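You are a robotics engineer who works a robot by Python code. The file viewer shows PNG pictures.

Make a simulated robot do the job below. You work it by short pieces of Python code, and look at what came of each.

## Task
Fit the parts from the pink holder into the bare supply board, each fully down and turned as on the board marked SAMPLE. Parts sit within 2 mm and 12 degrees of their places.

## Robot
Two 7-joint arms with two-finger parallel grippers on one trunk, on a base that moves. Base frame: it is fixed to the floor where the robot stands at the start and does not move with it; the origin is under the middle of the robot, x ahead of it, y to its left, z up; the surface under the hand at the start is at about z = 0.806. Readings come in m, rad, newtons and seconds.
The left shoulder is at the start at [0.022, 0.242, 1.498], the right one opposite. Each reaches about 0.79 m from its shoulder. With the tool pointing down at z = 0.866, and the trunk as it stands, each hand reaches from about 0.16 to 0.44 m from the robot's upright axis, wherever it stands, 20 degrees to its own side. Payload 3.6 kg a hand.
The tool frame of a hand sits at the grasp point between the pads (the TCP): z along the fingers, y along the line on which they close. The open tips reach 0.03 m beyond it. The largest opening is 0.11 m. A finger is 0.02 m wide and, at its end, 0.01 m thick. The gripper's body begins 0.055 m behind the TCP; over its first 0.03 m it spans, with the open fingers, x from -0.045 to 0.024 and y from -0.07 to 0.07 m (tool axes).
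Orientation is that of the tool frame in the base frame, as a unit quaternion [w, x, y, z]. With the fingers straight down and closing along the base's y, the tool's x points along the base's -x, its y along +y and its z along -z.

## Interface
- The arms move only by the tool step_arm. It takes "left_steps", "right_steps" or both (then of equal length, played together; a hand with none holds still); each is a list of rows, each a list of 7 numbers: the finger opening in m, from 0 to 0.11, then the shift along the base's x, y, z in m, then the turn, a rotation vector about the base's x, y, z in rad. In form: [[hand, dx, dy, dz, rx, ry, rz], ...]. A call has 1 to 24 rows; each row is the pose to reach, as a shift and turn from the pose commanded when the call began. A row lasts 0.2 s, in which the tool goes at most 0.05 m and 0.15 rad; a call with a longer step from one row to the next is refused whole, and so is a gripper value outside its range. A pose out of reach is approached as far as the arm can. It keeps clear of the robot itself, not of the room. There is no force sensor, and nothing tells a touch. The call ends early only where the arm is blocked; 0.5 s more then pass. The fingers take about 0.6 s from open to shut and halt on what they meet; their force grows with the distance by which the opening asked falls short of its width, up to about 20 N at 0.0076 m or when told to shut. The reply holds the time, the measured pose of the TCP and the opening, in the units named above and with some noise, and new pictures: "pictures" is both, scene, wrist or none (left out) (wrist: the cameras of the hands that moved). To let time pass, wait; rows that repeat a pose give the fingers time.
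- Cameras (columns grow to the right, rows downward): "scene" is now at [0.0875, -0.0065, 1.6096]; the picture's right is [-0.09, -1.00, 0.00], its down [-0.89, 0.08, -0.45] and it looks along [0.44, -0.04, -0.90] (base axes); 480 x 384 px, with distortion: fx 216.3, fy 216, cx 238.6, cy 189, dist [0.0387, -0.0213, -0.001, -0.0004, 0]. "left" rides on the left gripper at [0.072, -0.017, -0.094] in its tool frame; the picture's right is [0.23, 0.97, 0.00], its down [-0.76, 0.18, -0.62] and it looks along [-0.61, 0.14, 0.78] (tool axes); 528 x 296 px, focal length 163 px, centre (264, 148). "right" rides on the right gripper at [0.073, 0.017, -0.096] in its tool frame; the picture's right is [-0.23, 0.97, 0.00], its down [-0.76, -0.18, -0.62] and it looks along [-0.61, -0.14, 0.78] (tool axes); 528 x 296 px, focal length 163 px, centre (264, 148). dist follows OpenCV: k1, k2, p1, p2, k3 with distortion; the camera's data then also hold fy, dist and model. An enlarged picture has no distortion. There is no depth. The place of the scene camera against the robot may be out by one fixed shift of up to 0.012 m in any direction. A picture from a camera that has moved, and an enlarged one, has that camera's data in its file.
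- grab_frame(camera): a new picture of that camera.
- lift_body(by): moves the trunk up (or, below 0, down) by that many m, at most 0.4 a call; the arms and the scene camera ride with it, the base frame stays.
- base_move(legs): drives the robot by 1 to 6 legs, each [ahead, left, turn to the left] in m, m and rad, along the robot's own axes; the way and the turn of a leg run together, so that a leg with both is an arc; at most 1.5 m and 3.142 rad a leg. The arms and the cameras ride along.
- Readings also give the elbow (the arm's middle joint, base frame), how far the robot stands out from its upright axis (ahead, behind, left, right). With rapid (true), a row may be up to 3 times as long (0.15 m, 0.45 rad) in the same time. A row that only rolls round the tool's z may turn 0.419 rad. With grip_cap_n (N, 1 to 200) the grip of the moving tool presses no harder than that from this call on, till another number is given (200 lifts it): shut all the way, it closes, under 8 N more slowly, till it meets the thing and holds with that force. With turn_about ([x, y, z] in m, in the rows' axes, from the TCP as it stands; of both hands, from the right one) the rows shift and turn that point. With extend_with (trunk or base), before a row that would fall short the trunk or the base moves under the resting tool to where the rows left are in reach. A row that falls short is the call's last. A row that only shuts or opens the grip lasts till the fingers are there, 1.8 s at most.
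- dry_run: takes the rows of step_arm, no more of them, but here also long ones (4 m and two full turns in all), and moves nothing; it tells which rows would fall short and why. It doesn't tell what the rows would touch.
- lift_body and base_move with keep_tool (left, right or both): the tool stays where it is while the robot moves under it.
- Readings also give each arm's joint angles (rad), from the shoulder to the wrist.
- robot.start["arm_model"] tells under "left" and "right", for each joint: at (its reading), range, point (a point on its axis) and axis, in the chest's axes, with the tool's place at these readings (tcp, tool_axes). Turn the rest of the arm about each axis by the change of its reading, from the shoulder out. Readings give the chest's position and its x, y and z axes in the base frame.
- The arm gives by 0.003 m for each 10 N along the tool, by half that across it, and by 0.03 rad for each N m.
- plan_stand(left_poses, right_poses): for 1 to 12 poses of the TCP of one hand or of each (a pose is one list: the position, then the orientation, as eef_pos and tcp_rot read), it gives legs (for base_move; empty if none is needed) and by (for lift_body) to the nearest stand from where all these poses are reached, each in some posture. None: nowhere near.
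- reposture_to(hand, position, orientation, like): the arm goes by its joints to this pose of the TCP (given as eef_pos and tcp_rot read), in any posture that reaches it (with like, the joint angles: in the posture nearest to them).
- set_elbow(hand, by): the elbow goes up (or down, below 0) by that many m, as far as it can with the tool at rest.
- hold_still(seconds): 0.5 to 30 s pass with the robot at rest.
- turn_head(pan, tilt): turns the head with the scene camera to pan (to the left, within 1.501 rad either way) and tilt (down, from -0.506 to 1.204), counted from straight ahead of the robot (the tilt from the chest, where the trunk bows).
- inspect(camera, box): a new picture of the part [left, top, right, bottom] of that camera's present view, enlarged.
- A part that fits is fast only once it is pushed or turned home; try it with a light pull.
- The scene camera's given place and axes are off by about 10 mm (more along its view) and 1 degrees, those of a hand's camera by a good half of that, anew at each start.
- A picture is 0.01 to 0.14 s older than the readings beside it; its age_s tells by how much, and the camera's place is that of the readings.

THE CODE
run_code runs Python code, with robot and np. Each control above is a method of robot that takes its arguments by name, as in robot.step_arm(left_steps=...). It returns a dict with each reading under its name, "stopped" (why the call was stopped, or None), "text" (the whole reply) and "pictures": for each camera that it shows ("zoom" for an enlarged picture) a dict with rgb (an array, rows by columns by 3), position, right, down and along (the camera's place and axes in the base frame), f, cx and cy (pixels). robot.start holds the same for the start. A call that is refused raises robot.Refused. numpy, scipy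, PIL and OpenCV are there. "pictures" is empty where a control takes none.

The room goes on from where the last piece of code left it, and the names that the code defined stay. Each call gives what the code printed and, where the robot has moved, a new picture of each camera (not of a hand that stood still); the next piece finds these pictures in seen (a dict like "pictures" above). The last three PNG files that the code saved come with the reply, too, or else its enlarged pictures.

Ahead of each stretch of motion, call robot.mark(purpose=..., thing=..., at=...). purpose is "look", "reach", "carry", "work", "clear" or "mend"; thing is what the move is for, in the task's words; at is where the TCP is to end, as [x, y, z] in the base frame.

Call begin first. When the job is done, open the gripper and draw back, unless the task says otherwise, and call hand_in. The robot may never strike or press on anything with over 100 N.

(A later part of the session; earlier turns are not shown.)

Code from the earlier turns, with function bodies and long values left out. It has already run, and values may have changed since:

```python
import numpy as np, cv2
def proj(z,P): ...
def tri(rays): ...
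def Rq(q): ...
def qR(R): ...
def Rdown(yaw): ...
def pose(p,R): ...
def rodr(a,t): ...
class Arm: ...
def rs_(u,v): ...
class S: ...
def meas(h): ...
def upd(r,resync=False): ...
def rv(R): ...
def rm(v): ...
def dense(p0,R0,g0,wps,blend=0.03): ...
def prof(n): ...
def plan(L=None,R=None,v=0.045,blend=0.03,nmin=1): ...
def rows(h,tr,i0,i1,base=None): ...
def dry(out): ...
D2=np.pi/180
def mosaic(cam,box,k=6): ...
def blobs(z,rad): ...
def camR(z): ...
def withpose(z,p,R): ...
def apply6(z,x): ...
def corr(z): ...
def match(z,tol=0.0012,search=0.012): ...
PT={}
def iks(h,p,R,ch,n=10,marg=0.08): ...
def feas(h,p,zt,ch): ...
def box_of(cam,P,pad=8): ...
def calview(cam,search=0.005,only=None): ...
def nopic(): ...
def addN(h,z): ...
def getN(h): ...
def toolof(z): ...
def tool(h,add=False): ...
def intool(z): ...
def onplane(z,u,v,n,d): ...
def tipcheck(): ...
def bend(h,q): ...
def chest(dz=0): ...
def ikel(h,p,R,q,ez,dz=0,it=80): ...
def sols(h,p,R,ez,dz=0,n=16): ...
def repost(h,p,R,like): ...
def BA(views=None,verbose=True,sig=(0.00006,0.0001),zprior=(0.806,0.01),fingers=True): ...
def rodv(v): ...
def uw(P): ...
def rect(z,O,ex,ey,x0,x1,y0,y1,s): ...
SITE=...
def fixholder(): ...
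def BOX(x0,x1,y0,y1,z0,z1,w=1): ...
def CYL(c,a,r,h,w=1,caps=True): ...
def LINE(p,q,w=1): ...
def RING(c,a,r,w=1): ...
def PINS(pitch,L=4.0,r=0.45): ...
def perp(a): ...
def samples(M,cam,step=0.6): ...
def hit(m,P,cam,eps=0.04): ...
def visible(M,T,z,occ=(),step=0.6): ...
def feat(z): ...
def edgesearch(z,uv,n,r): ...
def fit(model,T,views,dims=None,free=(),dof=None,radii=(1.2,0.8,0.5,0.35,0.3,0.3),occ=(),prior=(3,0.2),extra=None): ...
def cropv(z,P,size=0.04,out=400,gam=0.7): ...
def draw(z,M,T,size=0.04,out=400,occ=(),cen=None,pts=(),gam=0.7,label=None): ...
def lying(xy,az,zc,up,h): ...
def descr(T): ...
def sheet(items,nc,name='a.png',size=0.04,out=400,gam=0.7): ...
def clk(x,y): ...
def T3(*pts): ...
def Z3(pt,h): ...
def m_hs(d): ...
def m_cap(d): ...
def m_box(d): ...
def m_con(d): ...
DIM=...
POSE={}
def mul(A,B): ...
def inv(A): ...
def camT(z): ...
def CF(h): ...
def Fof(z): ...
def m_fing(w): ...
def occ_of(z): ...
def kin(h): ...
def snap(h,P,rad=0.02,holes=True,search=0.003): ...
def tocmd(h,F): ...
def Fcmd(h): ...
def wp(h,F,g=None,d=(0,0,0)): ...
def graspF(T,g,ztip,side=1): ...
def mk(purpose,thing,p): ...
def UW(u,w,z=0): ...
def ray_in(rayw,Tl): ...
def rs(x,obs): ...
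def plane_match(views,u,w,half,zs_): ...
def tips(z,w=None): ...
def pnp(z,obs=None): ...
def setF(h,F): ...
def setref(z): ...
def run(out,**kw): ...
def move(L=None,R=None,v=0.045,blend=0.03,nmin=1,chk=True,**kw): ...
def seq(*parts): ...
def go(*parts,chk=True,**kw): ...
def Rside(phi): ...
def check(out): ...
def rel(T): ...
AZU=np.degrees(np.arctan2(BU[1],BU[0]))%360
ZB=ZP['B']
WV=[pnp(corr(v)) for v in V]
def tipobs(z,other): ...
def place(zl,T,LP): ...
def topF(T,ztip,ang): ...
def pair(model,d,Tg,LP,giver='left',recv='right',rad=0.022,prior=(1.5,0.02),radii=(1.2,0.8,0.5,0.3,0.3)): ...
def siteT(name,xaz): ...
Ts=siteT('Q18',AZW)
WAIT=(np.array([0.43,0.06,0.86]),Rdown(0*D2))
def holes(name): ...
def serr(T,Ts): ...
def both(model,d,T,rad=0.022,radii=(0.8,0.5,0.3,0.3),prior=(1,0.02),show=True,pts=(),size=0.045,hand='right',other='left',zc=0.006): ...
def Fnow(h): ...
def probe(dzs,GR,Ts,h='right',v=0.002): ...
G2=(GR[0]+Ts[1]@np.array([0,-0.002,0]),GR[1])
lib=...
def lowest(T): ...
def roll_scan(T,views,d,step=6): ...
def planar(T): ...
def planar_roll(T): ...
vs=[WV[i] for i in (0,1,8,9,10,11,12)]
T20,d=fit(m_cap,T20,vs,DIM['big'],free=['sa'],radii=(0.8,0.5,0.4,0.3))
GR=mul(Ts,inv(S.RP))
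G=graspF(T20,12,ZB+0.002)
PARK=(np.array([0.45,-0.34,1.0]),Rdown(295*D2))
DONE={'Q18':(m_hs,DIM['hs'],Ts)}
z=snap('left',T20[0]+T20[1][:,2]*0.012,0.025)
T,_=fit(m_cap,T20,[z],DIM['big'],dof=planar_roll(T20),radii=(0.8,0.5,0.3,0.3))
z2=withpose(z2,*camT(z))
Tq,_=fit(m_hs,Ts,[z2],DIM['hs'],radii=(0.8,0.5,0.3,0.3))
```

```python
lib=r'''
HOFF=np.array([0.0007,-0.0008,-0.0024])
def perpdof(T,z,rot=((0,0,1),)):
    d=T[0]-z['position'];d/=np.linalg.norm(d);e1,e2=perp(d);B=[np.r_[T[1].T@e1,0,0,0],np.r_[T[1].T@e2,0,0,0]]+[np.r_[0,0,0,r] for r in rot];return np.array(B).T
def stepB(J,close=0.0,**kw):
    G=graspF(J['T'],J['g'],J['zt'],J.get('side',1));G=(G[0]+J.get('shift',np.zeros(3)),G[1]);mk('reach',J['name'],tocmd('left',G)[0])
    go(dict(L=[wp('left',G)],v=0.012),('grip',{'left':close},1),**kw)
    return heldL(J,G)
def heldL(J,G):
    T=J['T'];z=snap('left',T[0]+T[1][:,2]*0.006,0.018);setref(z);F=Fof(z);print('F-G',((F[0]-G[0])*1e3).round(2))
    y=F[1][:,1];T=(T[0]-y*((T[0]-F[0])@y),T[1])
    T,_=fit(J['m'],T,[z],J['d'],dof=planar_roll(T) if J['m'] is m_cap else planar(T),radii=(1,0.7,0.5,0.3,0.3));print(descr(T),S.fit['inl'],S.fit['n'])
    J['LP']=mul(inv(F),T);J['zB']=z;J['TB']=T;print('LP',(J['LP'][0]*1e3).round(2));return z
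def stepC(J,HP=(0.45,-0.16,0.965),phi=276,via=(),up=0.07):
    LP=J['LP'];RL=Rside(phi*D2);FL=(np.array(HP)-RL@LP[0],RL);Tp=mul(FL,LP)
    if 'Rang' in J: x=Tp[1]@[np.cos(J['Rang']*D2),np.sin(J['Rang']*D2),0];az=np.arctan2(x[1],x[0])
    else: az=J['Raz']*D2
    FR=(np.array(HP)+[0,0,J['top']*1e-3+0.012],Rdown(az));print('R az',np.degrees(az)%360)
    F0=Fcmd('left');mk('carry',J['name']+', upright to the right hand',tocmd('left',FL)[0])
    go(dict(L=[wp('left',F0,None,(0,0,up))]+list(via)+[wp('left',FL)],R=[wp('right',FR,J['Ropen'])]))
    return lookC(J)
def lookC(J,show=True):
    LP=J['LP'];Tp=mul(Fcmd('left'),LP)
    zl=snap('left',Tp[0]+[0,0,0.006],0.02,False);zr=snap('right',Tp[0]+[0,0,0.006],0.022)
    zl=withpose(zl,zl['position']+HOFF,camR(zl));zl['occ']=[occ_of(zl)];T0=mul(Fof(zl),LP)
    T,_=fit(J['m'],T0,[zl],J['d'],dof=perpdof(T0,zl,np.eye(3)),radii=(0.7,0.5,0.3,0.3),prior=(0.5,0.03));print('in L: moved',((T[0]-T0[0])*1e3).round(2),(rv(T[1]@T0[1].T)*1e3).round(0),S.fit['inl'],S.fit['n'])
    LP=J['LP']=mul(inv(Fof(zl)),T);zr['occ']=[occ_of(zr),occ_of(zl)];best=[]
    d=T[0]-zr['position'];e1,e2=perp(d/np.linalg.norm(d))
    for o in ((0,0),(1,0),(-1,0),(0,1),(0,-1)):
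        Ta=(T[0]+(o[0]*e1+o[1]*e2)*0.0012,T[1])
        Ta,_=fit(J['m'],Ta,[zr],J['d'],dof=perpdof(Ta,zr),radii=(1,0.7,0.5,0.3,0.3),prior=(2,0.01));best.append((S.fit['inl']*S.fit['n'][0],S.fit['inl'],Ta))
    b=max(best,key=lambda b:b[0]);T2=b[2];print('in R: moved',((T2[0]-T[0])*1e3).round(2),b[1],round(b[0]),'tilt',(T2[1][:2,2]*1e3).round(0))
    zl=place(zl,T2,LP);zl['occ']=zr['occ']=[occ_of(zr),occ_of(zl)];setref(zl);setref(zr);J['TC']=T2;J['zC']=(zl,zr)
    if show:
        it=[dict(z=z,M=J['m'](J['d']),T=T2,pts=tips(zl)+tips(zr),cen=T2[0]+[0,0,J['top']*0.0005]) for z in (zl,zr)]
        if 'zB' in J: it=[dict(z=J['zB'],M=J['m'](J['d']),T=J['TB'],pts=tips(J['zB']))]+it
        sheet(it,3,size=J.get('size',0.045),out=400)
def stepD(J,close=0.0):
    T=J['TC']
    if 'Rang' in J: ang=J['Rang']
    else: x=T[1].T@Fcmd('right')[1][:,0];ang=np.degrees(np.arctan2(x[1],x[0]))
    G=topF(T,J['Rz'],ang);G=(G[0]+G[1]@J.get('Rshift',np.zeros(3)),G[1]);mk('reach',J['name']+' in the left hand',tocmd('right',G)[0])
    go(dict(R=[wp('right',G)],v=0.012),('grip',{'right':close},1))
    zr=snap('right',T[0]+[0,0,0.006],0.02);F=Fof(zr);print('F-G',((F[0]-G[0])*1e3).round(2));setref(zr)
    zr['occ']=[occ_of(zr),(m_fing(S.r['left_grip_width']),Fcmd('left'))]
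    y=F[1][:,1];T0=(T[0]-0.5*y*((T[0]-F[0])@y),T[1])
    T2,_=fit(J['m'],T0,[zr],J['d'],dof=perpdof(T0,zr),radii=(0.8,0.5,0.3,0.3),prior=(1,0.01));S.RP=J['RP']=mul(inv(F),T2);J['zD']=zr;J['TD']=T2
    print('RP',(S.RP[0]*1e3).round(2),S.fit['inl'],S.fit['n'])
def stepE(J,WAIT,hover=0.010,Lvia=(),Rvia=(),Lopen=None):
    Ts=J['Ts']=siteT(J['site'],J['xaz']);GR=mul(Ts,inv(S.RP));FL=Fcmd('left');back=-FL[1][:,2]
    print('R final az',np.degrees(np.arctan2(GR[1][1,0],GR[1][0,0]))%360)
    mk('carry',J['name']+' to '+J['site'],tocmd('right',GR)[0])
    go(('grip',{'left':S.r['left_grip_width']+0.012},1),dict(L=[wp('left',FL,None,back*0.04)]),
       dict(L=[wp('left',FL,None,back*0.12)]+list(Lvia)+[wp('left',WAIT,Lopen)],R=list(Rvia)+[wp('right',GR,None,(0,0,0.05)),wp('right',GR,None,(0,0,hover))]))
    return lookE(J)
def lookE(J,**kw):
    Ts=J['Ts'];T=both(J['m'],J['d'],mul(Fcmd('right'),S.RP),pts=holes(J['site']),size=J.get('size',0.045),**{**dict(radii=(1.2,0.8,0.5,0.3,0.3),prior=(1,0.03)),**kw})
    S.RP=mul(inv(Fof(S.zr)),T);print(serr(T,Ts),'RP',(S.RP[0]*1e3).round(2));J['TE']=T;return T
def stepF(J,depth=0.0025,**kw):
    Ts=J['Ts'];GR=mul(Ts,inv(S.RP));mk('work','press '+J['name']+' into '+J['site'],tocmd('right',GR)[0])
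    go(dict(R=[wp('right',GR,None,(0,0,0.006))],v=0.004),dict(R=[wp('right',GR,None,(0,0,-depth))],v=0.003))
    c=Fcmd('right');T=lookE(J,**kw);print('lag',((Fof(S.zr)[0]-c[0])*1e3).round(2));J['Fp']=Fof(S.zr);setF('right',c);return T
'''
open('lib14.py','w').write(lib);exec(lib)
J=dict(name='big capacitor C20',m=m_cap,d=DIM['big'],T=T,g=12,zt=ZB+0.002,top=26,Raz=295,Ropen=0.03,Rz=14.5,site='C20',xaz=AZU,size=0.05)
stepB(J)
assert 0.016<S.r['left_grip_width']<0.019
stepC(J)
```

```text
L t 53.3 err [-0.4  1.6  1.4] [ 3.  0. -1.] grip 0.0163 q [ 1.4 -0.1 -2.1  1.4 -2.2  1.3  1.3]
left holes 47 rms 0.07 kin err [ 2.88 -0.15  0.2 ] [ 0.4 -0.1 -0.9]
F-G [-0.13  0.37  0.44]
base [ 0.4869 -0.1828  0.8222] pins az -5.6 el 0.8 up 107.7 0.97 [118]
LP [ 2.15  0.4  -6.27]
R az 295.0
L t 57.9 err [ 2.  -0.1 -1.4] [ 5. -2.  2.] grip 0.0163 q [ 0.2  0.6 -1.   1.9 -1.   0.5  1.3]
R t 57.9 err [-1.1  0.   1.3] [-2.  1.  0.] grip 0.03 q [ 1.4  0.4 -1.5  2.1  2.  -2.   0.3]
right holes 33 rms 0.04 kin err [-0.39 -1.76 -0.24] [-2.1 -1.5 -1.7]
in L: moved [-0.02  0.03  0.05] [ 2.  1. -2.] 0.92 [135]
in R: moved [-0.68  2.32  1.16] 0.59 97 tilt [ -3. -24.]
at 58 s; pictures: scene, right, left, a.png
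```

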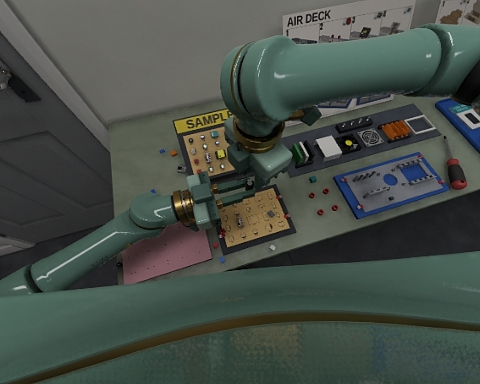

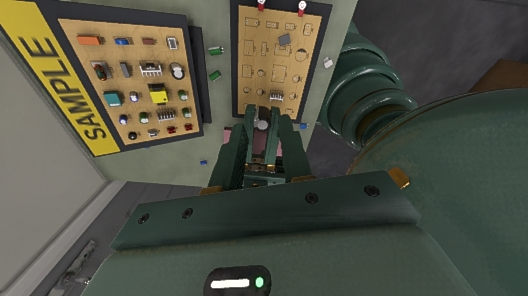

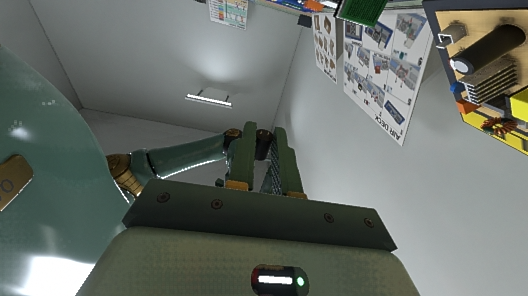

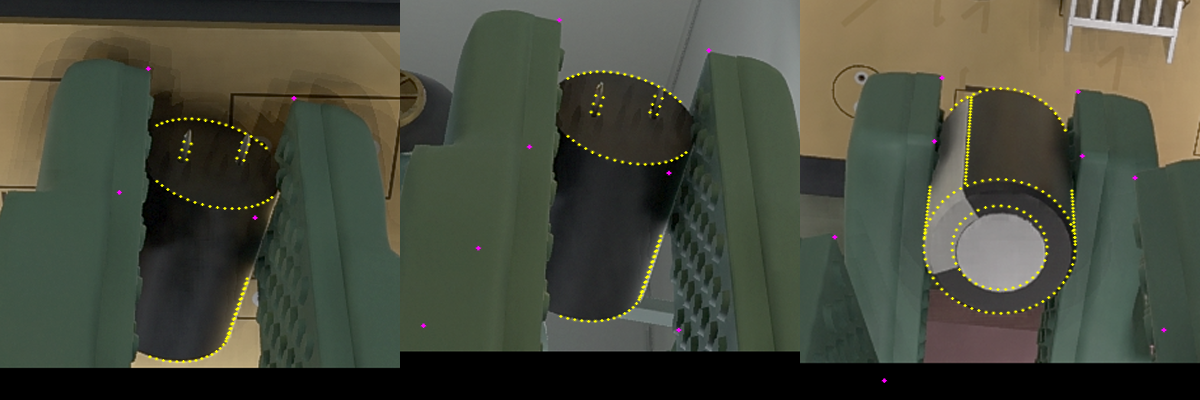

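```python
lib=r'''
def lookC(J,show=True):
    LP=J['LP'];Tp=mul(Fcmd('left'),LP)
    zl=snap('left',Tp[0]+[0,0,0.006],0.02,False);zr=snap('right',Tp[0]+[0,0,0.006],0.022);zs=snap('scene',Tp[0]+[0,0,0.006],0.022)
    zl=withpose(zl,zl['position']+HOFF,camR(zl));zl['occ']=[occ_of(zl)];T0=mul(Fof(zl),LP)
    T,_=fit(J['m'],T0,[zl],J['d'],dof=perpdof(T0,zl,np.eye(3)),radii=(0.7,0.5,0.3,0.3),prior=(0.5,0.03));print('in L: moved',((T[0]-T0[0])*1e3).round(2),(rv(T[1]@T0[1].T)*1e3).round(0),S.fit['inl'],S.fit['n'])
    LP=J['LP']=mul(inv(Fof(zl)),T);best=[]
    for o in np.vstack([np.zeros(3),np.eye(3),-np.eye(3)]):
        Ta=(T[0]+o*0.0013,T[1]);zr['occ']=zs['occ']=[occ_of(zr),(m_fing(S.r['left_grip_width']+0.001),mul(Ta,inv(LP)))]
        Ta,_=fit(J['m'],Ta,[zr,zs],J['d'],dof=np.eye(6)[:,:3],radii=(1.2,0.8,0.5),prior=(2,0.01))
        zr['occ']=zs['occ']=[occ_of(zr),(m_fing(S.r['left_grip_width']+0.001),mul(Ta,inv(LP)))]
        Ta,_=fit(J['m'],Ta,[zr,zs],J['d'],radii=(0.6,0.4,0.3,0.3),prior=(1,0.012));best.append((S.fit['inl'],S.fit['n'],Ta))
    b=max(best,key=lambda b:b[0]);T2=b[2];print('in R+S: moved',((T2[0]-T[0])*1e3).round(2),b[0],b[1],'tilt',(T2[1][:2,2]*1e3).round(0),'holes',zs['nh'],'spread',(np.std([x[2][0] for x in best],0)*1e3).round(2))
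    zl=place(zl,(T2[0],T[1]),LP);zl['occ']=zr['occ']=zs['occ']=[occ_of(zr),occ_of(zl)];setref(zl);setref(zr);J['TC']=T2;J['zC']=(zl,zr,zs)
    if show:
        it=[dict(z=z,M=J['m'](J['d']),T=T2,pts=tips(zl)+tips(zr),cen=T2[0]+[0,0,J['top']*0.0005]) for z in (zl,zr,zs)]
        sheet(it,3,size=J.get('size',0.045),out=400)
'''
open('lib15.py','w').write(lib);exec(lib)
J['d']['ri']=5.3
lookC(J)
```

```text
right holes 33 rms 0.04 kin err [-0.39 -1.76 -0.24] [-2.1 -1.5 -1.7]
in L: moved [-0.04 -0.01  0.01] [-0.  1.  4.] 0.9 [135]
in R+S: moved [-0.77  2.56  0.88] 0.79 [204, 53] tilt [ -6. -18.] holes 59 spread [0.73 0.97 0.85]
at 58 s; pictures: a.png
```

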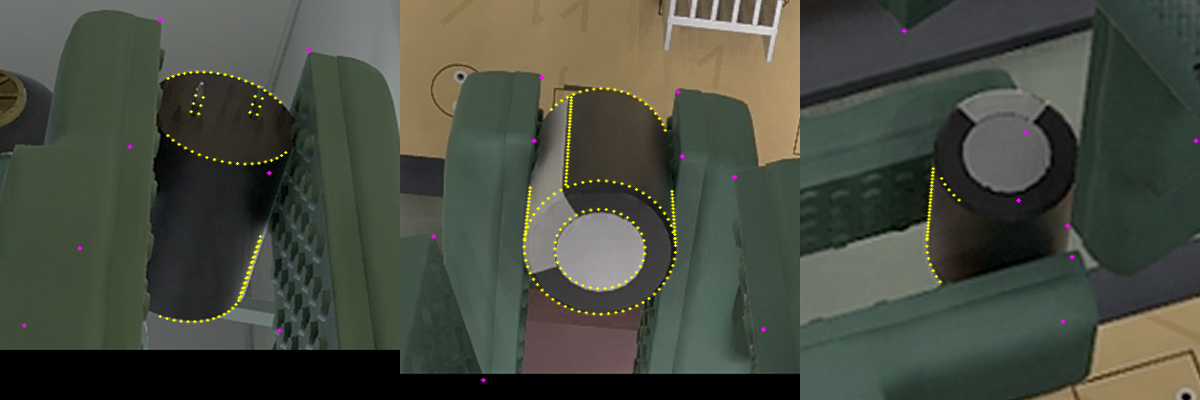

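```python
def m_fing(w):
    w=w*500;M=[]
    for s in (-1,1):
        for t,z1,xx in ((9.5,0,9.8),(14,-22,10.3)):
            a,b=sorted((s*(w+0.2),s*(w+t)));M.append(BOX(-xx,xx,a,b,-90,z1+0.2,0))
    return M+[BOX(-25,20,-50,50,-125,-90,0)]
lookC(J)
```

```text
right holes 33 rms 0.04 kin err [-0.38 -1.76 -0.24] [-2.2 -1.5 -1.7]
in L: moved [ 0.  0. -0.] [1. 0. 4.] 0.95 [150]
in R+S: moved [-0.81  2.62  0.72] 0.79 [226, 187] tilt [ -6. -16.] holes 59 spread [0.6  1.21 0.07]
at 58 s; pictures: a.png
```

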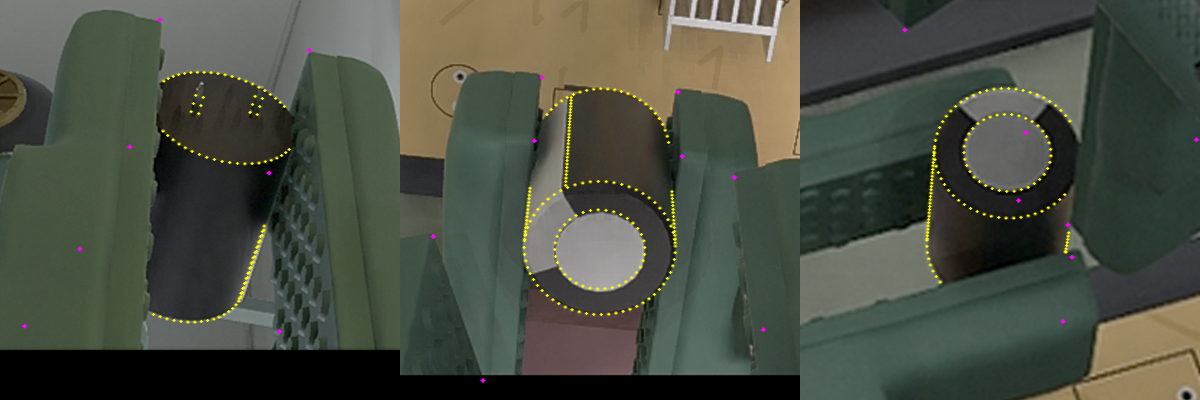

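```python
def seepix(F,P,h='left'):
    p,R=mul(F,CF(h));Y=R.T@(P-p);return (np.array([264,148])+163*Y[:2]/Y[2]).round(0),round(np.linalg.norm(Y),3)
WAIT=(np.array([0.42,-0.01,0.86]),Rdown(155*D2));print(seepix(WAIT,UW(*SITE['C20'],10)))
stepD(J)
assert 0.015<S.r['right_grip_width']<0.019
T=stepE(J,WAIT,Lopen=0.03)
```

```text
(array([101., 127.]), 0.279)
R t 59.6 err [-0.7  0.6  0.2] [ 5. -1.  1.] grip 0.0171 q [ 1.3  0.4 -1.6  2.1  1.9 -2.   0.3]
right holes 38 rms 0.05 kin err [-1.5  -1.43  0.44] [-0.  -1.   1.1]
F-G [ 0.01  0.02 -0.79]
RP [ 0.17 -0.15 13.78] 0.6 [145]
R final az 221.87268803671896
L t 64.4 err [-0.8  2.   0.7] [-1. -6.  5.] grip 0.0295 q [ 1.5  0.5 -2.2  2.2  1.4 -1.3  1.9]
R t 64.4 err [ 1.  -1.6 -0.2] [-2.  9.  2.] grip 0.0171 q [ 1.1  0.5 -1.8  2.1  1.4 -1.7  1.4]
right holes 39 rms 0.07 kin err [-0.34  0.13  0.94] [-1.   0.6 -0.6]
left holes 71 rms 0.07 kin err [-0.29 -0.54  0.14] [-1.7  0.9 -0.6]
fit 0.51 0.77 [180, 107] moved [-0.14 -0.03  0.28] [-3.  9. 20.]
site err mm [-1.3   1.15 10.46] rot mrad [-16.  -0.  23.] RP [ 0.3  -0.07 13.51]
at 64 s; pictures: scene, right, left, a.png
```

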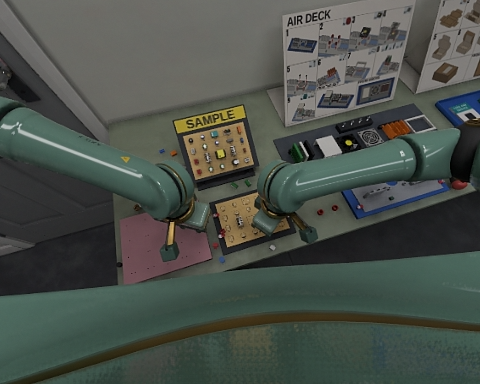

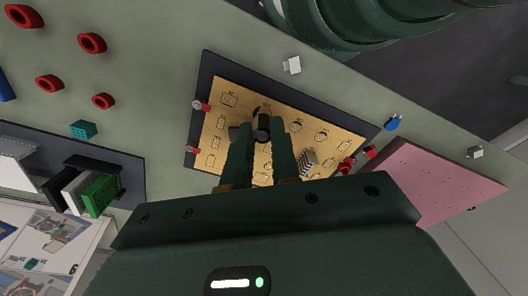

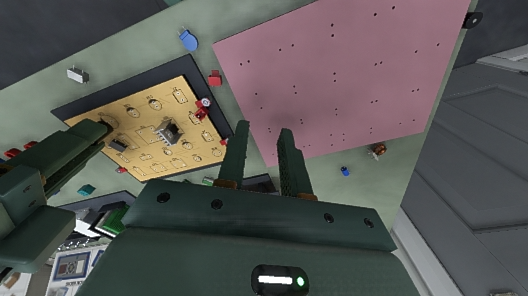

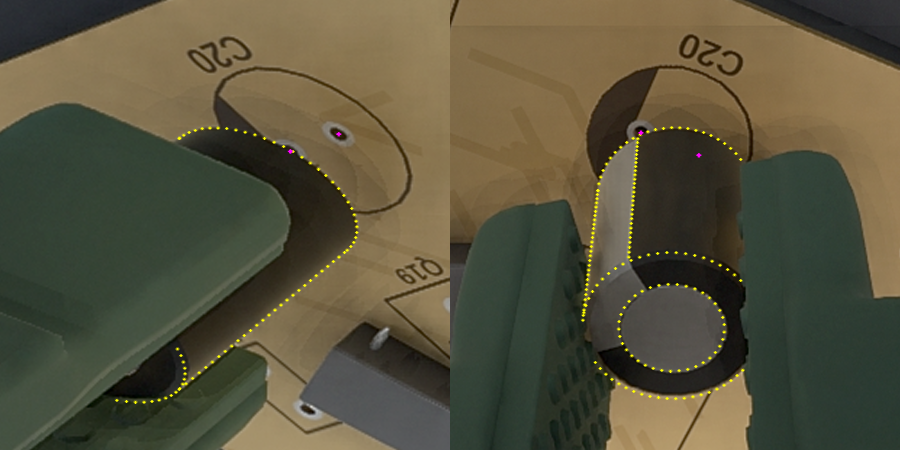

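```python
lib=r'''
def Fnow(h):
    b=box_of(h,[PT[n] for n in PT if n[0]!='h']);b[3]=min(b[3],200)
    v=mosaic(h,b);c=corr(v);c['obs']=match(c,search=0.004);o=pnp(c);assert len(o['good'])>=7 and o['rms']<0.25,(len(c['obs']),o['rms']);return Fof(o)
def step1(h,F,d,v):
    out=plan(**{h[0].upper():[wp(h,F,None,d)]},v=v)
    r=robot.step_arm(**{h+'_steps':rows(h,out[h],0,len(out[h][0]))});upd(r);S.cmd[h]=(out[h][0][-1],out[h][1][-1])
    if r['stopped']: print('STOPPED',r['stopped'])
    return r
def stepF(J,depth=0.002,h='right',other='left',z1=0.0058,**kw):
    Ts=J['Ts'];GR=mul(Ts,inv(S.RP));mk('work','press '+J['name']+' into '+J['site'],tocmd(h,GR)[0])
    def err():
        F=Fnow(h);e=mul(inv(Ts),mul(F,S.RP));print('   ',serr(mul(F,S.RP),Ts));return F,e[0]*1e3
    step1(h,GR,(0,0,z1),0.004);F,e=err();setF(h,F)
    if np.hypot(*e[:2])>0.55 and e[2]>4.7:
        step1(h,GR,(0,0,0.005),0.003);F,e=err();setF(h,F)
    step1(h,GR,(0,0,0.0022),0.002);F,e=err()
    if e[2]>3.4 or np.hypot(*e[:2])>0.95: print('NOT IN');return None
    c=Fcmd(h);step1(h,(np.r_[c[0][:2]-0.5*(F[0]-GR[0])[:2],GR[0][2]],GR[1]),(0,0,-depth),0.003)
    c=Fcmd(h);T=lookE(J,hand=h,other=other,**kw);print('lag',((Fof(S.zr)[0]-c[0])*1e3).round(2));J['Fp']=Fof(S.zr);setF(h,c);return T
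'''
open('lib16.py','w').write(lib);exec(lib)
T=stepF(J)
```

```text
site err mm [-0.48  0.54  6.64] rot mrad [1. 4. 1.]
    site err mm [ 0.43 -0.45  4.21] rot mrad [0. 4. 0.]
    site err mm [-0.29  0.44  2.61] rot mrad [-3. -5. -0.]
right holes 34 rms 0.07 kin err [-0.89  0.41  0.59] [0.5 2.3 0.1]
left holes 70 rms 0.07 kin err [-0.16 -0.52  0.09] [-1.5  1.  -0.5]
fit 0.58 0.65 [159, 115] moved [ 0.23  0.07 -0.57] [ 2. -8. -0.]
site err mm [-0.21  0.69 -0.69] rot mrad [10. -5.  0.] RP [ 0.09 -0.16 14.08]
lag [0.62 0.5  1.88]
at 67 s; pictures: scene, right, a.png
```

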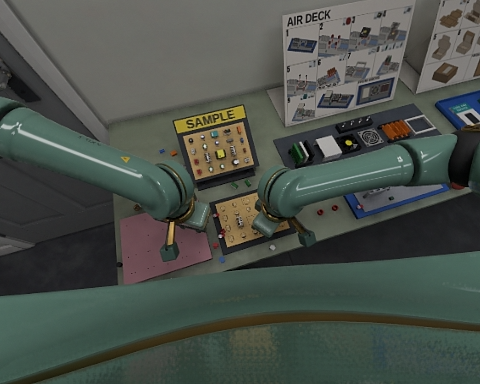

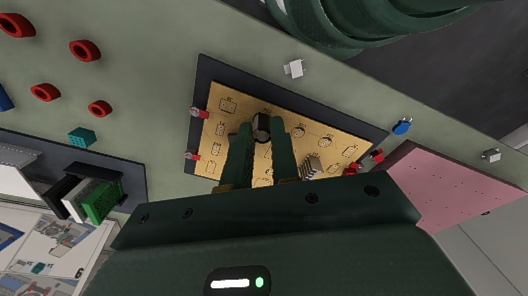

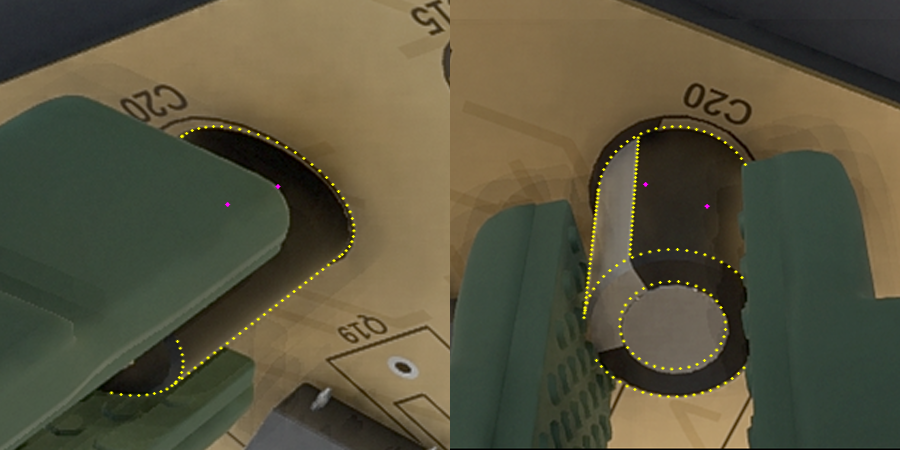

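```python
lib=r'''
def flat(T):
    "level a lying part's pin axis"
    z=T[1][:,2].copy();z2=np.r_[z[:2],0];z2/=np.linalg.norm(z2);return T[0],rodv(np.cross(z,z2))@T[1]
def release(J,h='right',extra=0.006):
    Ts=J['Ts'];Fp=J['Fp'];c=Fcmd(h);mk('clear',J['name'],tocmd(h,(Fp[0]+[0,0,0.03],Fp[1]))[0])
    DONE[J['site']]=(J['m'],J['d'],Ts);S.others=[(m(d),T) for m,d,T in DONE.values()]
    F=(np.r_[c[0][:2],Fp[0][2]-0.0004],c[1]);w=S.r[h+'_grip_width']+extra
    k=h[0].upper()
    return [{k:[wp(h,F)],'v':0.003},('grip',{h:w},1),{k:[wp(h,F,None,(0,0,0.03))],'v':0.025}],F
def stepA(J0,J,parkaz=276,Lvia=(),hz=0.03,Lpre=()):
    G=graspF(J['T'],J['g'],J['zt'],J.get('side',1));PARK=(np.array([0.45,-0.34,1.0]),Rdown(parkaz*D2))
    parts,F=release(J0);go(*parts)
    mk('reach',J['name'],wp('left',G,None,(0,0,hz))[0])
    go(dict(R=[wp('right',F,None,(0,-0.04,0.09)),wp('right',PARK,J['Ropen'])],L=list(Lpre)),dict(L=list(Lvia)+[wp('left',G,J['Lopen'],(0,0,hz+0.025)),wp('left',G,J['Lopen'],(0,0,hz))]))
    return lookA(J)
def verify(site,views):
    m,d,Ts=DONE[site];occ=[o for o in S.others if o[1] is not Ts]
    vs=[dict(z,occ=list(z.get('occ',[]))+occ) for z in views]
    T,_=fit(m,Ts,vs,d,radii=(0.9,0.6,0.4,0.3),prior=(1,0.03));print(site,serr(T,Ts),S.fit['inl'],S.fit['n']);return T,vs
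def lookA(J,prev=None):
    T0=J['T'];z=snap('left',T0[0]+T0[1][:,2]*0.006,0.022);setref(z);z['occ']=z['occ']+S.others
    T,_=fit(J['m'],T0,[z],J['d'],dof=planar_roll(T0) if J['m'] is m_cap else planar(T0),radii=(1.2,0.8,0.5,0.3,0.3));print(descr(T),'moved',((T[0]-T0[0])*1e3).round(2),S.fit['inl'],S.fit['n'])
    J['T']=T;J['zA']=z;it=[dict(z=z,M=J['m'](J['d']),T=T,pts=tips(z))]
    last=list(DONE)[-1];Ts=DONE[last][2];vs=[snap(c,Ts[0]+[0,0,0.008],0.02) for c in ('right','scene')]
    Tq,vs=verify(last,vs);it+=[dict(z=v,M=DONE[last][0](DONE[last][1]),T=Tq) for v in vs]
    sheet(it,3,size=0.05,out=400)
'''
open('lib17.py','w').write(lib);exec(lib)
J0=J
DIM['d3'].update(W=17.9,D=5.8,H=12.85)
T=flat(POSE['D3']);T=lying(T[0][:2]+T[1][:2,2]*0.0064,119.1,ZB+0.003,90,12.8)
J=dict(name='grey rectifier D3',m=m_box,d=DIM['d3'],T=T,g=7.2,zt=ZB+0.0009,top=13,Rang=-90,Lopen=0.025,Ropen=0.028,Rz=8.7,site='D3',xaz=AZU,size=0.04)
stepA(J0,J,Lvia=[wp('left',(np.array([0.42,-0.10,0.89]),Rdown(130*D2)))],hz=0.031)
G=graspF(J['T'],J['g'],J['zt']);print('C20 in the finger frame',(G[1].T@(DONE['C20'][2][0]-G[0])*1e3).round(1))
```

```text
R t 68.5 err [ 0.1  1.3 -1.9] [-0.  0.  0.] grip 0.0226 q [ 1.1  0.5 -1.7  2.1  1.5 -1.8  1.5]
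R t 73.1 err [-0.2 -0.1 -1.1] [ 3. -1. -1.] grip 0.0276 q [ 1.4  1.  -1.5  2.3  2.  -1.9  0.1]
L t 73.1 err [-0.4 -1.9 -1.3] [8. 1. 1.] grip 0.0252 q [ 1.4 -0.2 -2.   1.5  1.7 -1.4  1.2]
left holes 29 rms 0.04 kin err [0.07 0.4  0.67] [-1.6  0.4 -0.7]
base [ 0.4264 -0.215   0.8165] pins az 119.2 el -0.0 up 90.0 moved [-0.2   0.14  0.  ] 0.81 [172]
right holes 15 rms 0.05 kin err [-0.99 -1.26 -0.15] [-1.8  1.3 -0.9]
C20 site err mm [ 0.01  0.47 -0.71] rot mrad [  3. -11.   0.] 0.94 [69, 245]
C20 in the finger frame [ 21.1 -22.4   0.9]
at 73 s; pictures: scene, right, left, a.png
```

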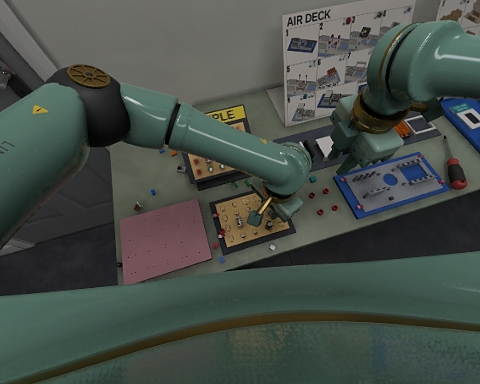

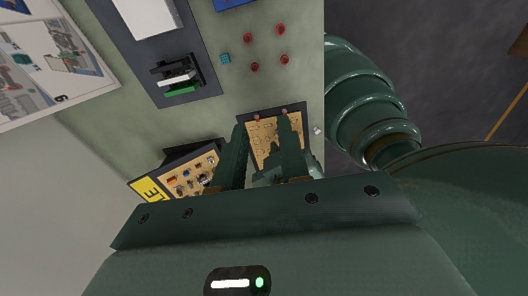

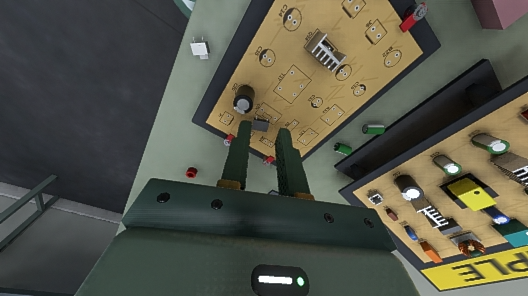

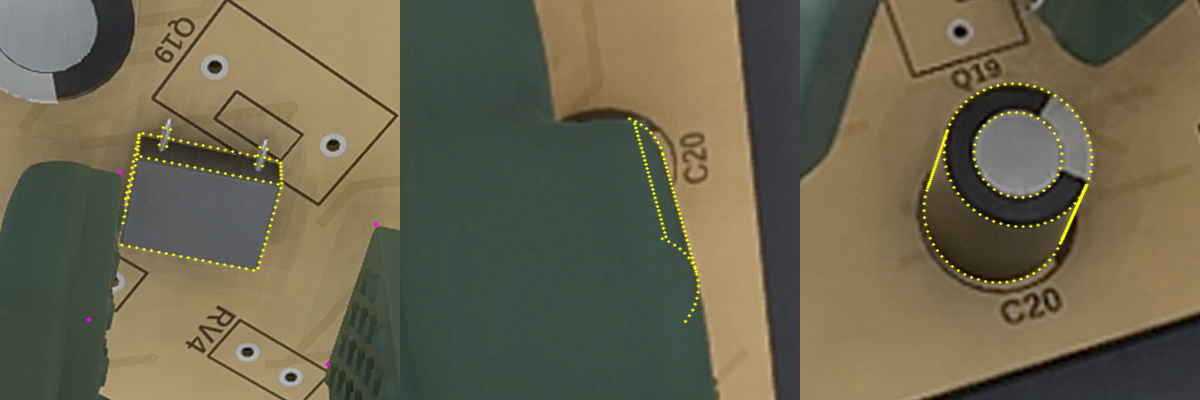

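```python
lib=r'''
def Fany(h):
    b=box_of(h,list(PT.values()))
    if b is not None:
        b[3]=min(b[3],215);v=mosaic(h,b);c=corr(v);c['obs']=match(c,search=0.004)
        if len(c['obs'])>=8:
            o=pnp(c)
            if o['rms']<0.25: return Fof(o)
    return None
def nudge(h,F,gain=0.7):
    c=Fcmd(h);setF(h,(c[0]+gain*(F[0]-c[0]),rodv(gain*rv(F[1]@c[1].T))@c[1]))
def stepB(J,close=0.0,mid=0.007,**kw):
    G=graspF(J['T'],J['g'],J['zt'],J.get('side',1));G=(G[0]+J.get('shift',np.zeros(3)),G[1]);mk('reach',J['name'],tocmd('left',G)[0])
    if mid:
        step1('left',G,(0,0,mid),0.012);F=Fany('left')
        if F is not None: print('  mid',((F[0]-G[0])*1e3).round(2));nudge('left',F)
    go(dict(L=[wp('left',G)],v=0.005 if mid else 0.012),('grip',{'left':close},1),**kw)
    return heldL(J,G)
'''
open('lib18.py','w').write(lib);exec(lib)
stepB(J,mid=0.008)
assert 0.0155<S.r['left_grip_width']<0.019
stepC(J)
```

```text
mid [0.03 0.08 7.85]
L t 75.4 err [-0.6  1.6 -0.9] [-0. -4.  1.] grip 0.017 q [ 1.3 -0.2 -2.1  1.5  1.6 -1.3  1.2]
left holes 27 rms 0.04 kin err [ 0.12 -0.66 -0.53] [ 0.3  0.  -0.1]
F-G [-0.33 -0.11  0.25]
base [ 0.4261 -0.215   0.8165] pins az 119.1 el -0.0 up 90.0 0.73 [97]
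LP [-2.38  0.11 -1.84]
R az 275.9657856236513
L t 79.0 err [-0.6 -0.3  1.5] [-6.  3.  6.] grip 0.017 q [ 0.4  0.7 -1.2  1.9 -0.4  0.3  0.8]
R t 79.0 err [-0.9  0.4  0.3] [-0. -0.  1.] grip 0.0276 q [ 1.4  0.4 -1.6  2.1  2.  -1.9  0.6]
right holes 39 rms 0.04 kin err [-0.78 -0.68  1.3 ] [-0.6  1.  -0.4]
in L: moved [ 0.06 -0.16 -0.25] [ 30.   1. -10.] 0.9 [98]
in R+S: moved [-0.43  0.71  0.89] 0.89 [135, 0] tilt [ -1. -22.] holes 58 spread [0.08 0.22 1.95]
at 79 s; pictures: scene, right, left, a.png
```

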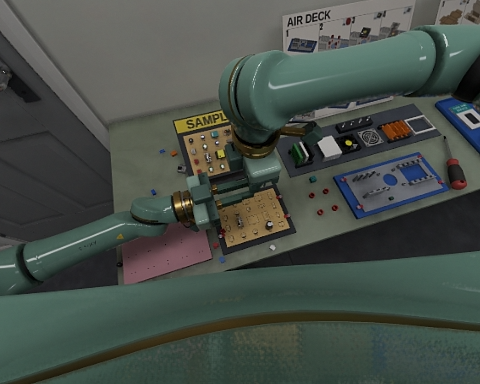

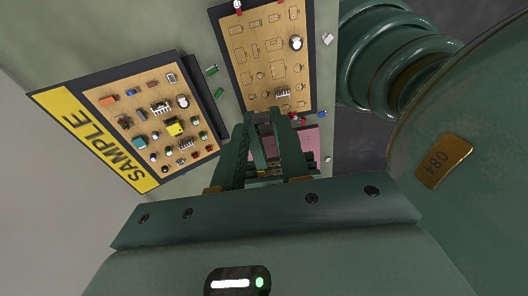

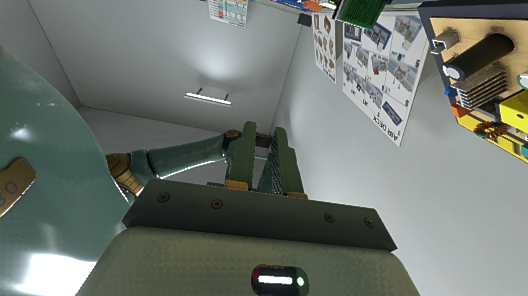

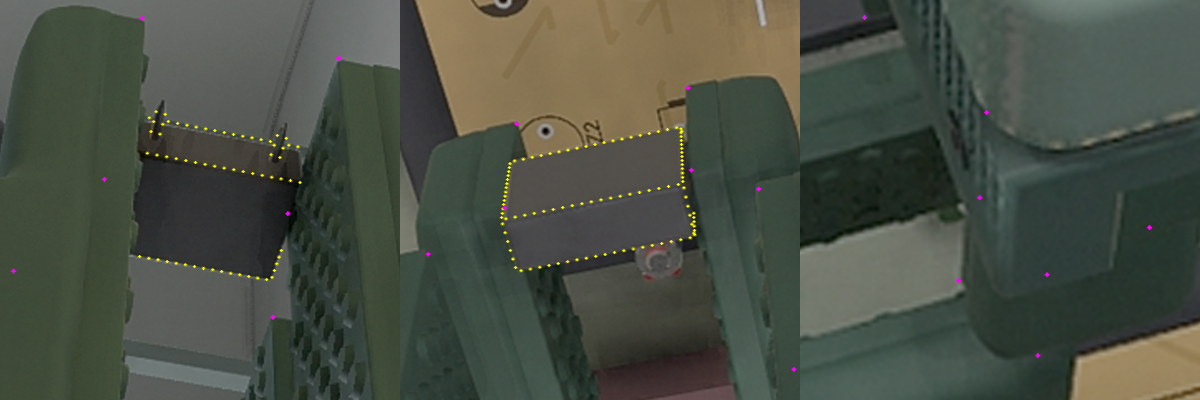

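```python
lib=r'''
def stepD(J,close=0.0,mid=0.005):
    T=J['TC']
    if 'Rang' in J: ang=J['Rang']
    else: x=T[1].T@Fcmd('right')[1][:,0];ang=np.degrees(np.arctan2(x[1],x[0]))
    G=topF(T,J['Rz'],ang);G=(G[0]+G[1]@J.get('Rshift',np.zeros(3)),G[1]);mk('reach',J['name']+' in the left hand',tocmd('right',G)[0])
    if mid:
        step1('right',G,(0,0,mid),0.012);F=Fany('right')
        if F is not None: print('  mid',((F[0]-G[0])*1e3).round(2));nudge('right',F)
    go(dict(R=[wp('right',G)],v=0.004 if mid else 0.012),('grip',{'right':close},1))
    zr=snap('right',T[0]+[0,0,0.006],0.02);F=Fof(zr);print('F-G',((F[0]-G[0])*1e3).round(2));setref(zr)
    zr['occ']=[occ_of(zr),(m_fing(S.r['left_grip_width']),Fcmd('left'))]
    y=F[1][:,1];T0=(T[0]-0.5*y*((T[0]-F[0])@y),T[1])
    T2,_=fit(J['m'],T0,[zr],J['d'],dof=perpdof(T0,zr),radii=(0.8,0.5,0.3,0.3),prior=(1,0.01));S.RP=J['RP']=mul(inv(F),T2);J['zD']=zr;J['TD']=T2
    print('RP',(S.RP[0]*1e3).round(2),S.fit['inl'],S.fit['n'])
'''
open('lib19.py','w').write(lib);exec(lib)
s=open('lib15.py').read().replace('prior=(0.5,0.03)','prior=(0.5,0.008)').replace('prior=(1,0.012)','prior=(1,0.005)');open('lib15.py','w').write(s);exec(s)
J['TC']=(J['TC'][0],rodv(0.7*np.cross(J['TC'][1][:,2],[0,0,1]))@J['TC'][1])
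WAIT=(np.array([0.43,0.085,0.86]),Rdown(165*D2));print(seepix(WAIT,UW(*SITE['D3'],10)),seepix(WAIT,UW(*SITE['J8'],10)))
stepD(J)
assert 0.0155<S.r['right_grip_width']<0.019
J['xaz']=AZU if abs((np.degrees(np.arctan2(*mul(siteT('D3',AZU),inv(S.RP))[1][1::-1,0]))%360)-186)<20 else AZU-180
T=stepE(J,WAIT,Lopen=0.022,Rvia=[])
```

```text
(array([ 44., 141.]), 0.354) (array([ 98., 106.]), 0.26)
  mid [ 0.19 -0.52  5.14]
R t 81.0 err [-0.2  0.9  1.1] [ 7. -0. -1.] grip 0.017 q [ 1.4  0.4 -1.6  2.1  1.9 -1.9  0.6]
right holes 41 rms 0.05 kin err [-1.24 -1.54  0.23] [-0.7  2.1  0.1]
F-G [ 0.   -0.17  0.07]
RP [0.06 0.04 8.88] 0.73 [89]
R final az 186.31341817320347
L t 85.8 err [ 0.7 -0.4  0. ] [-8.  1. -2.] grip 0.0228 q [ 1.   1.  -1.7  2.3  1.4 -1.6  1.7]
R t 85.8 err [ 0.4  0.4 -1.9] [-2. -3.  1.] grip 0.017 q [ 1.1  0.4 -1.8  1.9  1.5 -1.6  1.8]
right holes 42 rms 0.08 kin err [-0.29 -0.29  1.25] [1.  0.9 1.2]
left holes 65 rms 0.07 kin err [-0.48 -0.63  0.75] [-0.6  0.2 -3.1]
fit 0.36 0.86 [97, 22] moved [-1.49  0.58  1.07] [ 4. 37.  3.]
site err mm [-2.03  0.9  10.92] rot mrad [-35.   6.   4.] RP [1.46 0.78 7.79]
at 86 s; pictures: scene, right, left, a.png
```

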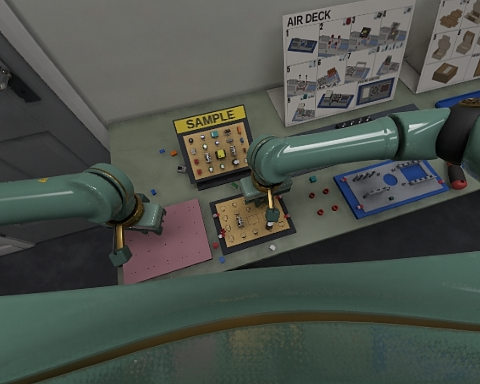

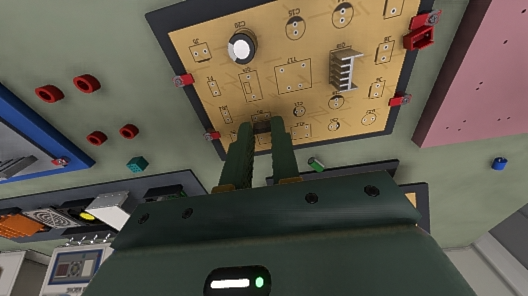

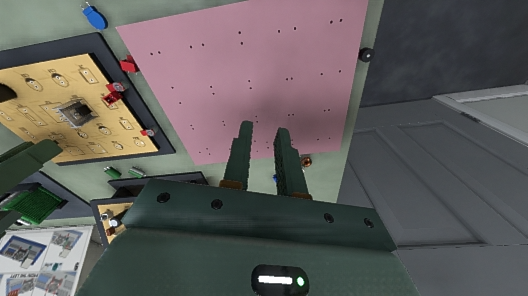

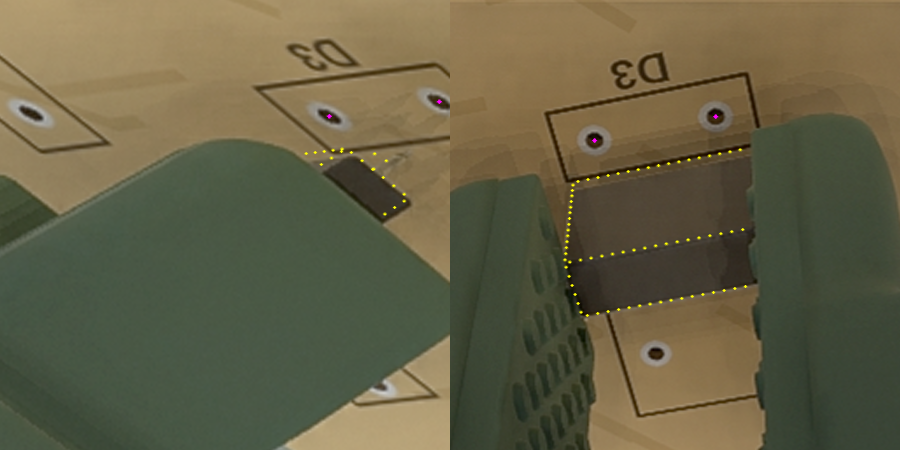

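```python
zl,zr=S.zl,S.zr;F=Fof(zr);T0=mul(F,J['RP'])
zs=snap('scene',T0[0],0.02);zs['occ']=zr['occ']
def centred(F,RP0,sig=0.12):
    def ex(T,d):
        r=mul(inv(F),T);e=rv(r[1]@RP0[1].T);return np.r_[r[0][1]*1e3/sig,e[0]/0.004]
    return ex
T,_=fit(m_box,T0,[zr,zl,zs],J['d'],radii=(0.6,0.4,0.3,0.3),prior=(0.5,0.01),extra=centred(F,J['RP']));print(S.fit,(mul(inv(F),T)[0]*1e3).round(2))
pt=lambda T:[mul(T,(np.array([s*0.006,0,-0.0045]),np.eye(3)))[0] for s in (-1,1)]
sheet([dict(z=z,M=m_box(J['d']),T=t,cen=T0[0]+[0,0,0.002],pts=pt(t)) for t in (T0,T) for z in (zl,zr,zs)],3,size=0.026,out=400,gam=0.55)
```

```text
{'rms': 0.45, 'inl': 0.76, 'n': [77, 15, 63], 'sd': [0.096, 0.12, 0.221, 0.007, 0.004, 0.007]} [-0.06  0.1   9.37]
at 86 s; pictures: a.png
```

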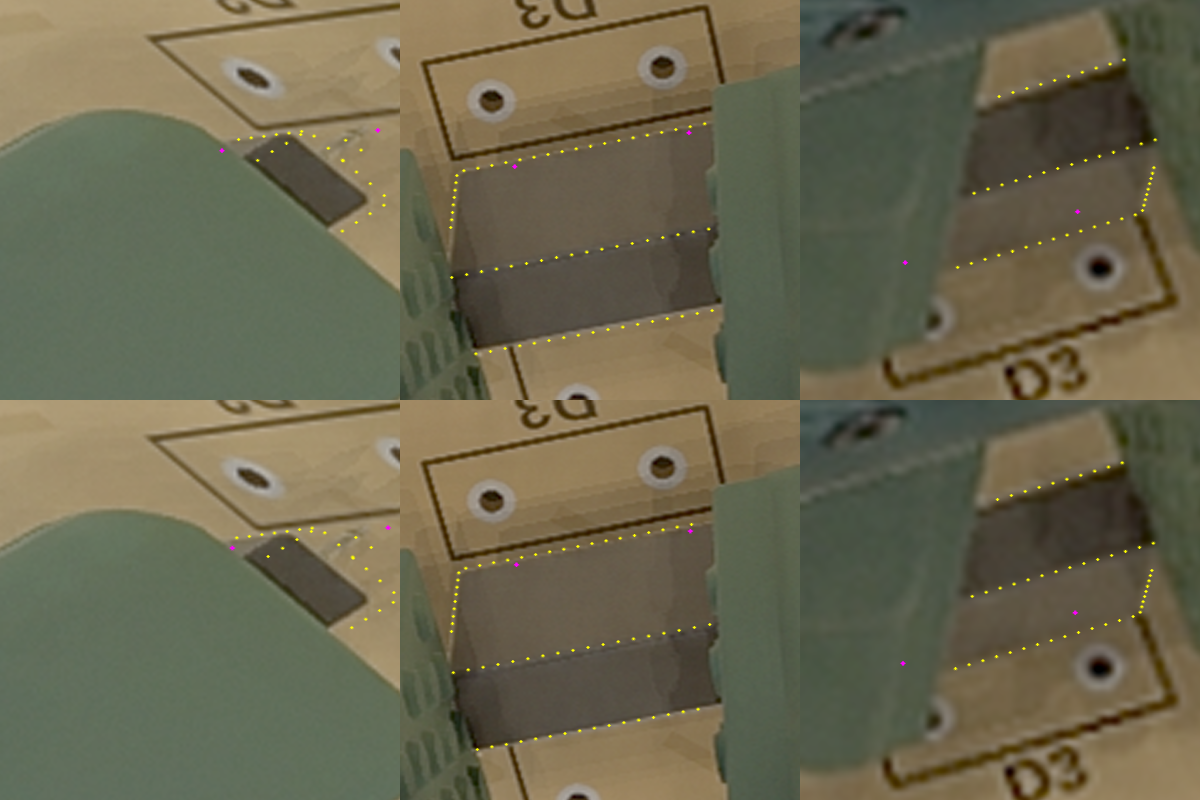

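```python
lib=r'''
def both(model,d,T,rad=0.022,radii=(0.7,0.5,0.3,0.3),prior=(0.6,0.008),show=True,pts=(),size=0.045,hand='right',other='left',zc=0.004,scan=(-2,-1.3,-0.65,0,0.65,1.3,2),resnap=True,sigy=0.2):
    if resnap:
        S.zr=snap(hand,T[0]+[0,0,0.008],rad);S.zl=snap(other,T[0]+[0,0,0.008],rad);S.zs=snap('scene',T[0]+[0,0,0.008],rad)
    zl,zr,zs=S.zl,S.zr,S.zs;zl['occ']=zr['occ']=zs['occ']=[occ_of(zl),occ_of(zr)]+S.others
    F=Fof(zr);T0=mul(F,S.RP);dr=T0[0]-zr['position'];dr/=np.linalg.norm(dr);res=[]
    def ex(T,dd):
        r=mul(inv(F),T);e=rv(r[1]@S.RP[1].T);return np.r_[(r[0][1]-S.RP[0][1]*0.5)*1e3/sigy,e[0]/0.004]
    for s in scan:
        T=(T0[0]+dr*s*1e-3,T0[1]);T,_=fit(model,T,[zr],d,dof=perpdof(T,zr),radii=(0.6,0.4),prior=(0.6,0.01))
        T,_=fit(model,T,[zr,zl],d,radii=radii,prior=prior,extra=ex);f=S.fit
        res.append((score(model(d),T,zl)+score(model(d),T,zr),T,f,s))
    sc,T,f,s=max(res,key=lambda r:r[0])
    print('fit',f['rms'],f['inl'],f['n'],'moved',((T[0]-T0[0])*1e3).round(2),(rv(T[1]@T0[1].T)*1e3).round(0),'scan',[(round(r[0]),round((r[1][0]-T0[0])@dr*1e3,1)) for r in res])
    if show: sheet([dict(z=z,M=model(d),T=T,pts=pts,cen=T[0]+[0,0,zc]) for z in (zl,zr,zs)],3,size=size,out=400,gam=0.6)
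    setref(zr);setref(zl)
    return T
def score(M,T,z):
    P,Tn,Wt,ok=visible(M,T,z,z.get('occ',()))
    if ok.sum()<2: return 0
    Pw=T[0]+P[ok]@T[1].T*1e-3;uv=proj(z,Pw);t=proj(z,Pw+Tn[ok]@T[1].T*1e-4)-uv;t/=np.linalg.norm(t,axis=1)[:,None]+1e-12
    off,q=edgesearch(z,uv,np.c_[-t[:,1],t[:,0]],2.0);return float((q*Wt[ok]*np.exp(-0.5*(off/0.7)**2)).sum())
def lookE(J,**kw):
    Ts=J['Ts'];h=kw.get('hand','right');T=both(J['m'],J['d'],mul(Fcmd(h),S.RP),pts=holes(J['site']),size=J.get('size',0.045)*0.85,**kw)
    S.RP=mul(inv(Fof(S.zr)),T);print(serr(T,Ts),'RP',(S.RP[0]*1e3).round(2));J['TE']=T;return T
'''
open('lib20.py','w').write(lib);exec(lib)
S.RP=J['RP'];S.zs=zs
T=lookE(J,resnap=False)
```

```text
fit 0.58 0.81 [86, 22] moved [-1.34  0.38  1.08] [-3. 14. -2.] scan [(66, -1.6), (64, -1.6), (56, -1.0), (65, -0.5), (56, 0.8), (58, 1.2), (62, 2.3)]
site err mm [-1.81  1.03 10.93] rot mrad [-13.  -3.  -0.] RP [1.33 0.56 7.79]
at 86 s; pictures: a.png
```

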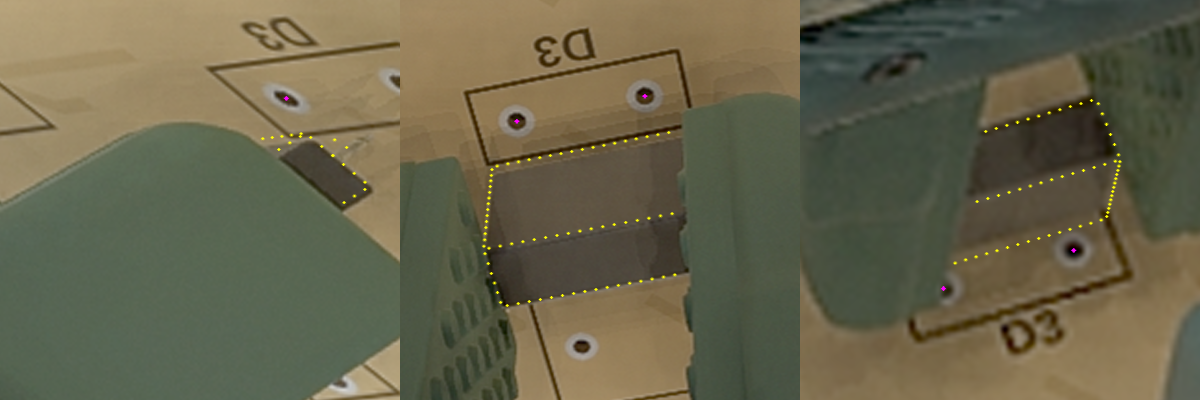

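```python
lib=r'''
def both(model,d,T,rad=0.022,radii=(0.7,0.5,0.3,0.3),show=True,pts=(),size=0.045,hand='right',other='left',zc=0.004,scan=(-1.4,0,1.4),tilts=(-0.08,0,0.08),resnap=True,sigy=0.2,sigt=0.06):
    if resnap:
        S.zr=snap(hand,T[0]+[0,0,0.008],rad);S.zl=snap(other,T[0]+[0,0,0.008],rad);S.zs=snap('scene',T[0]+[0,0,0.008],rad)
    zl,zr,zs=S.zl,S.zr,S.zs;zl['occ']=zr['occ']=zs['occ']=[occ_of(zl),occ_of(zr)]+S.others
    F=Fof(zr);T0=mul(F,S.RP);dr=T0[0]-zr['position'];dr/=np.linalg.norm(dr);res=[];piv=F[0]-F[1][:,2]*0.002
    def ex(T,dd):
        r=mul(inv(F),T);e=rv(r[1]@S.RP[1].T);c=r[0]+r[1][:,2]*S.RP[0][2]-(S.RP[0]+S.RP[1][:,2]*S.RP[0][2])
        return np.r_[(r[0][1]-S.RP[0][1]*0.5)*1e3/sigy,e[0]/0.004,e[1]/sigt,e[2]/(0.04 if model is m_cap else 0.005),c[0]*1e3/1.0,c[2]*1e3/1.0]
    for s in scan:
      for t in tilts:
        Q=rodv(F[1][:,1]*t);T=(piv+Q@(T0[0]-piv)+dr*s*1e-3,Q@T0[1]);T,_=fit(model,T,[zr],d,dof=perpdof(T,zr),radii=(0.7,0.4),prior=(0.6,0.01))
        T,_=fit(model,T,[zr,zl],d,radii=radii,prior=(3,0.2),extra=ex);f=S.fit
        res.append((score(model(d),T,zl)+score(model(d),T,zr),T,f,s))
    res.sort(key=lambda r:-r[0]);sc,T,f,s=res[0]
    print('fit',f['rms'],f['inl'],f['n'],'moved',((T[0]-T0[0])*1e3).round(2),(rv(T[1]@T0[1].T)*1e3).round(0),'best',[(round(r[0]),round((r[1][0]-T0[0])@dr*1e3,1),round(rv(r[1][1]@T0[1].T)@F[1][:,1]*1e3)) for r in res[:5]])
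    if show: sheet([dict(z=z,M=model(d),T=T,pts=pts,cen=T[0]+[0,0,zc]) for z in (zl,zr,zs)],3,size=size,out=400,gam=0.6)
    setref(zr);setref(zl)
    return T
'''
open('lib21.py','w').write(lib);exec(lib)
S.RP=J['RP']
T=lookE(J,resnap=False)
```

```text
fit 0.32 0.91 [99, 25] moved [-0.81  0.22 -0.21] [-7. 55.  1.] best [(97, -0.2, 55), (97, -0.2, 56), (97, -0.2, 55), (86, 1.2, 66), (81, -1.0, 91)]
site err mm [-1.6   1.54  9.64] rot mrad [-54.  -3.   2.] RP [0.83 0.35 9.08]
at 86 s; pictures: a.png
```

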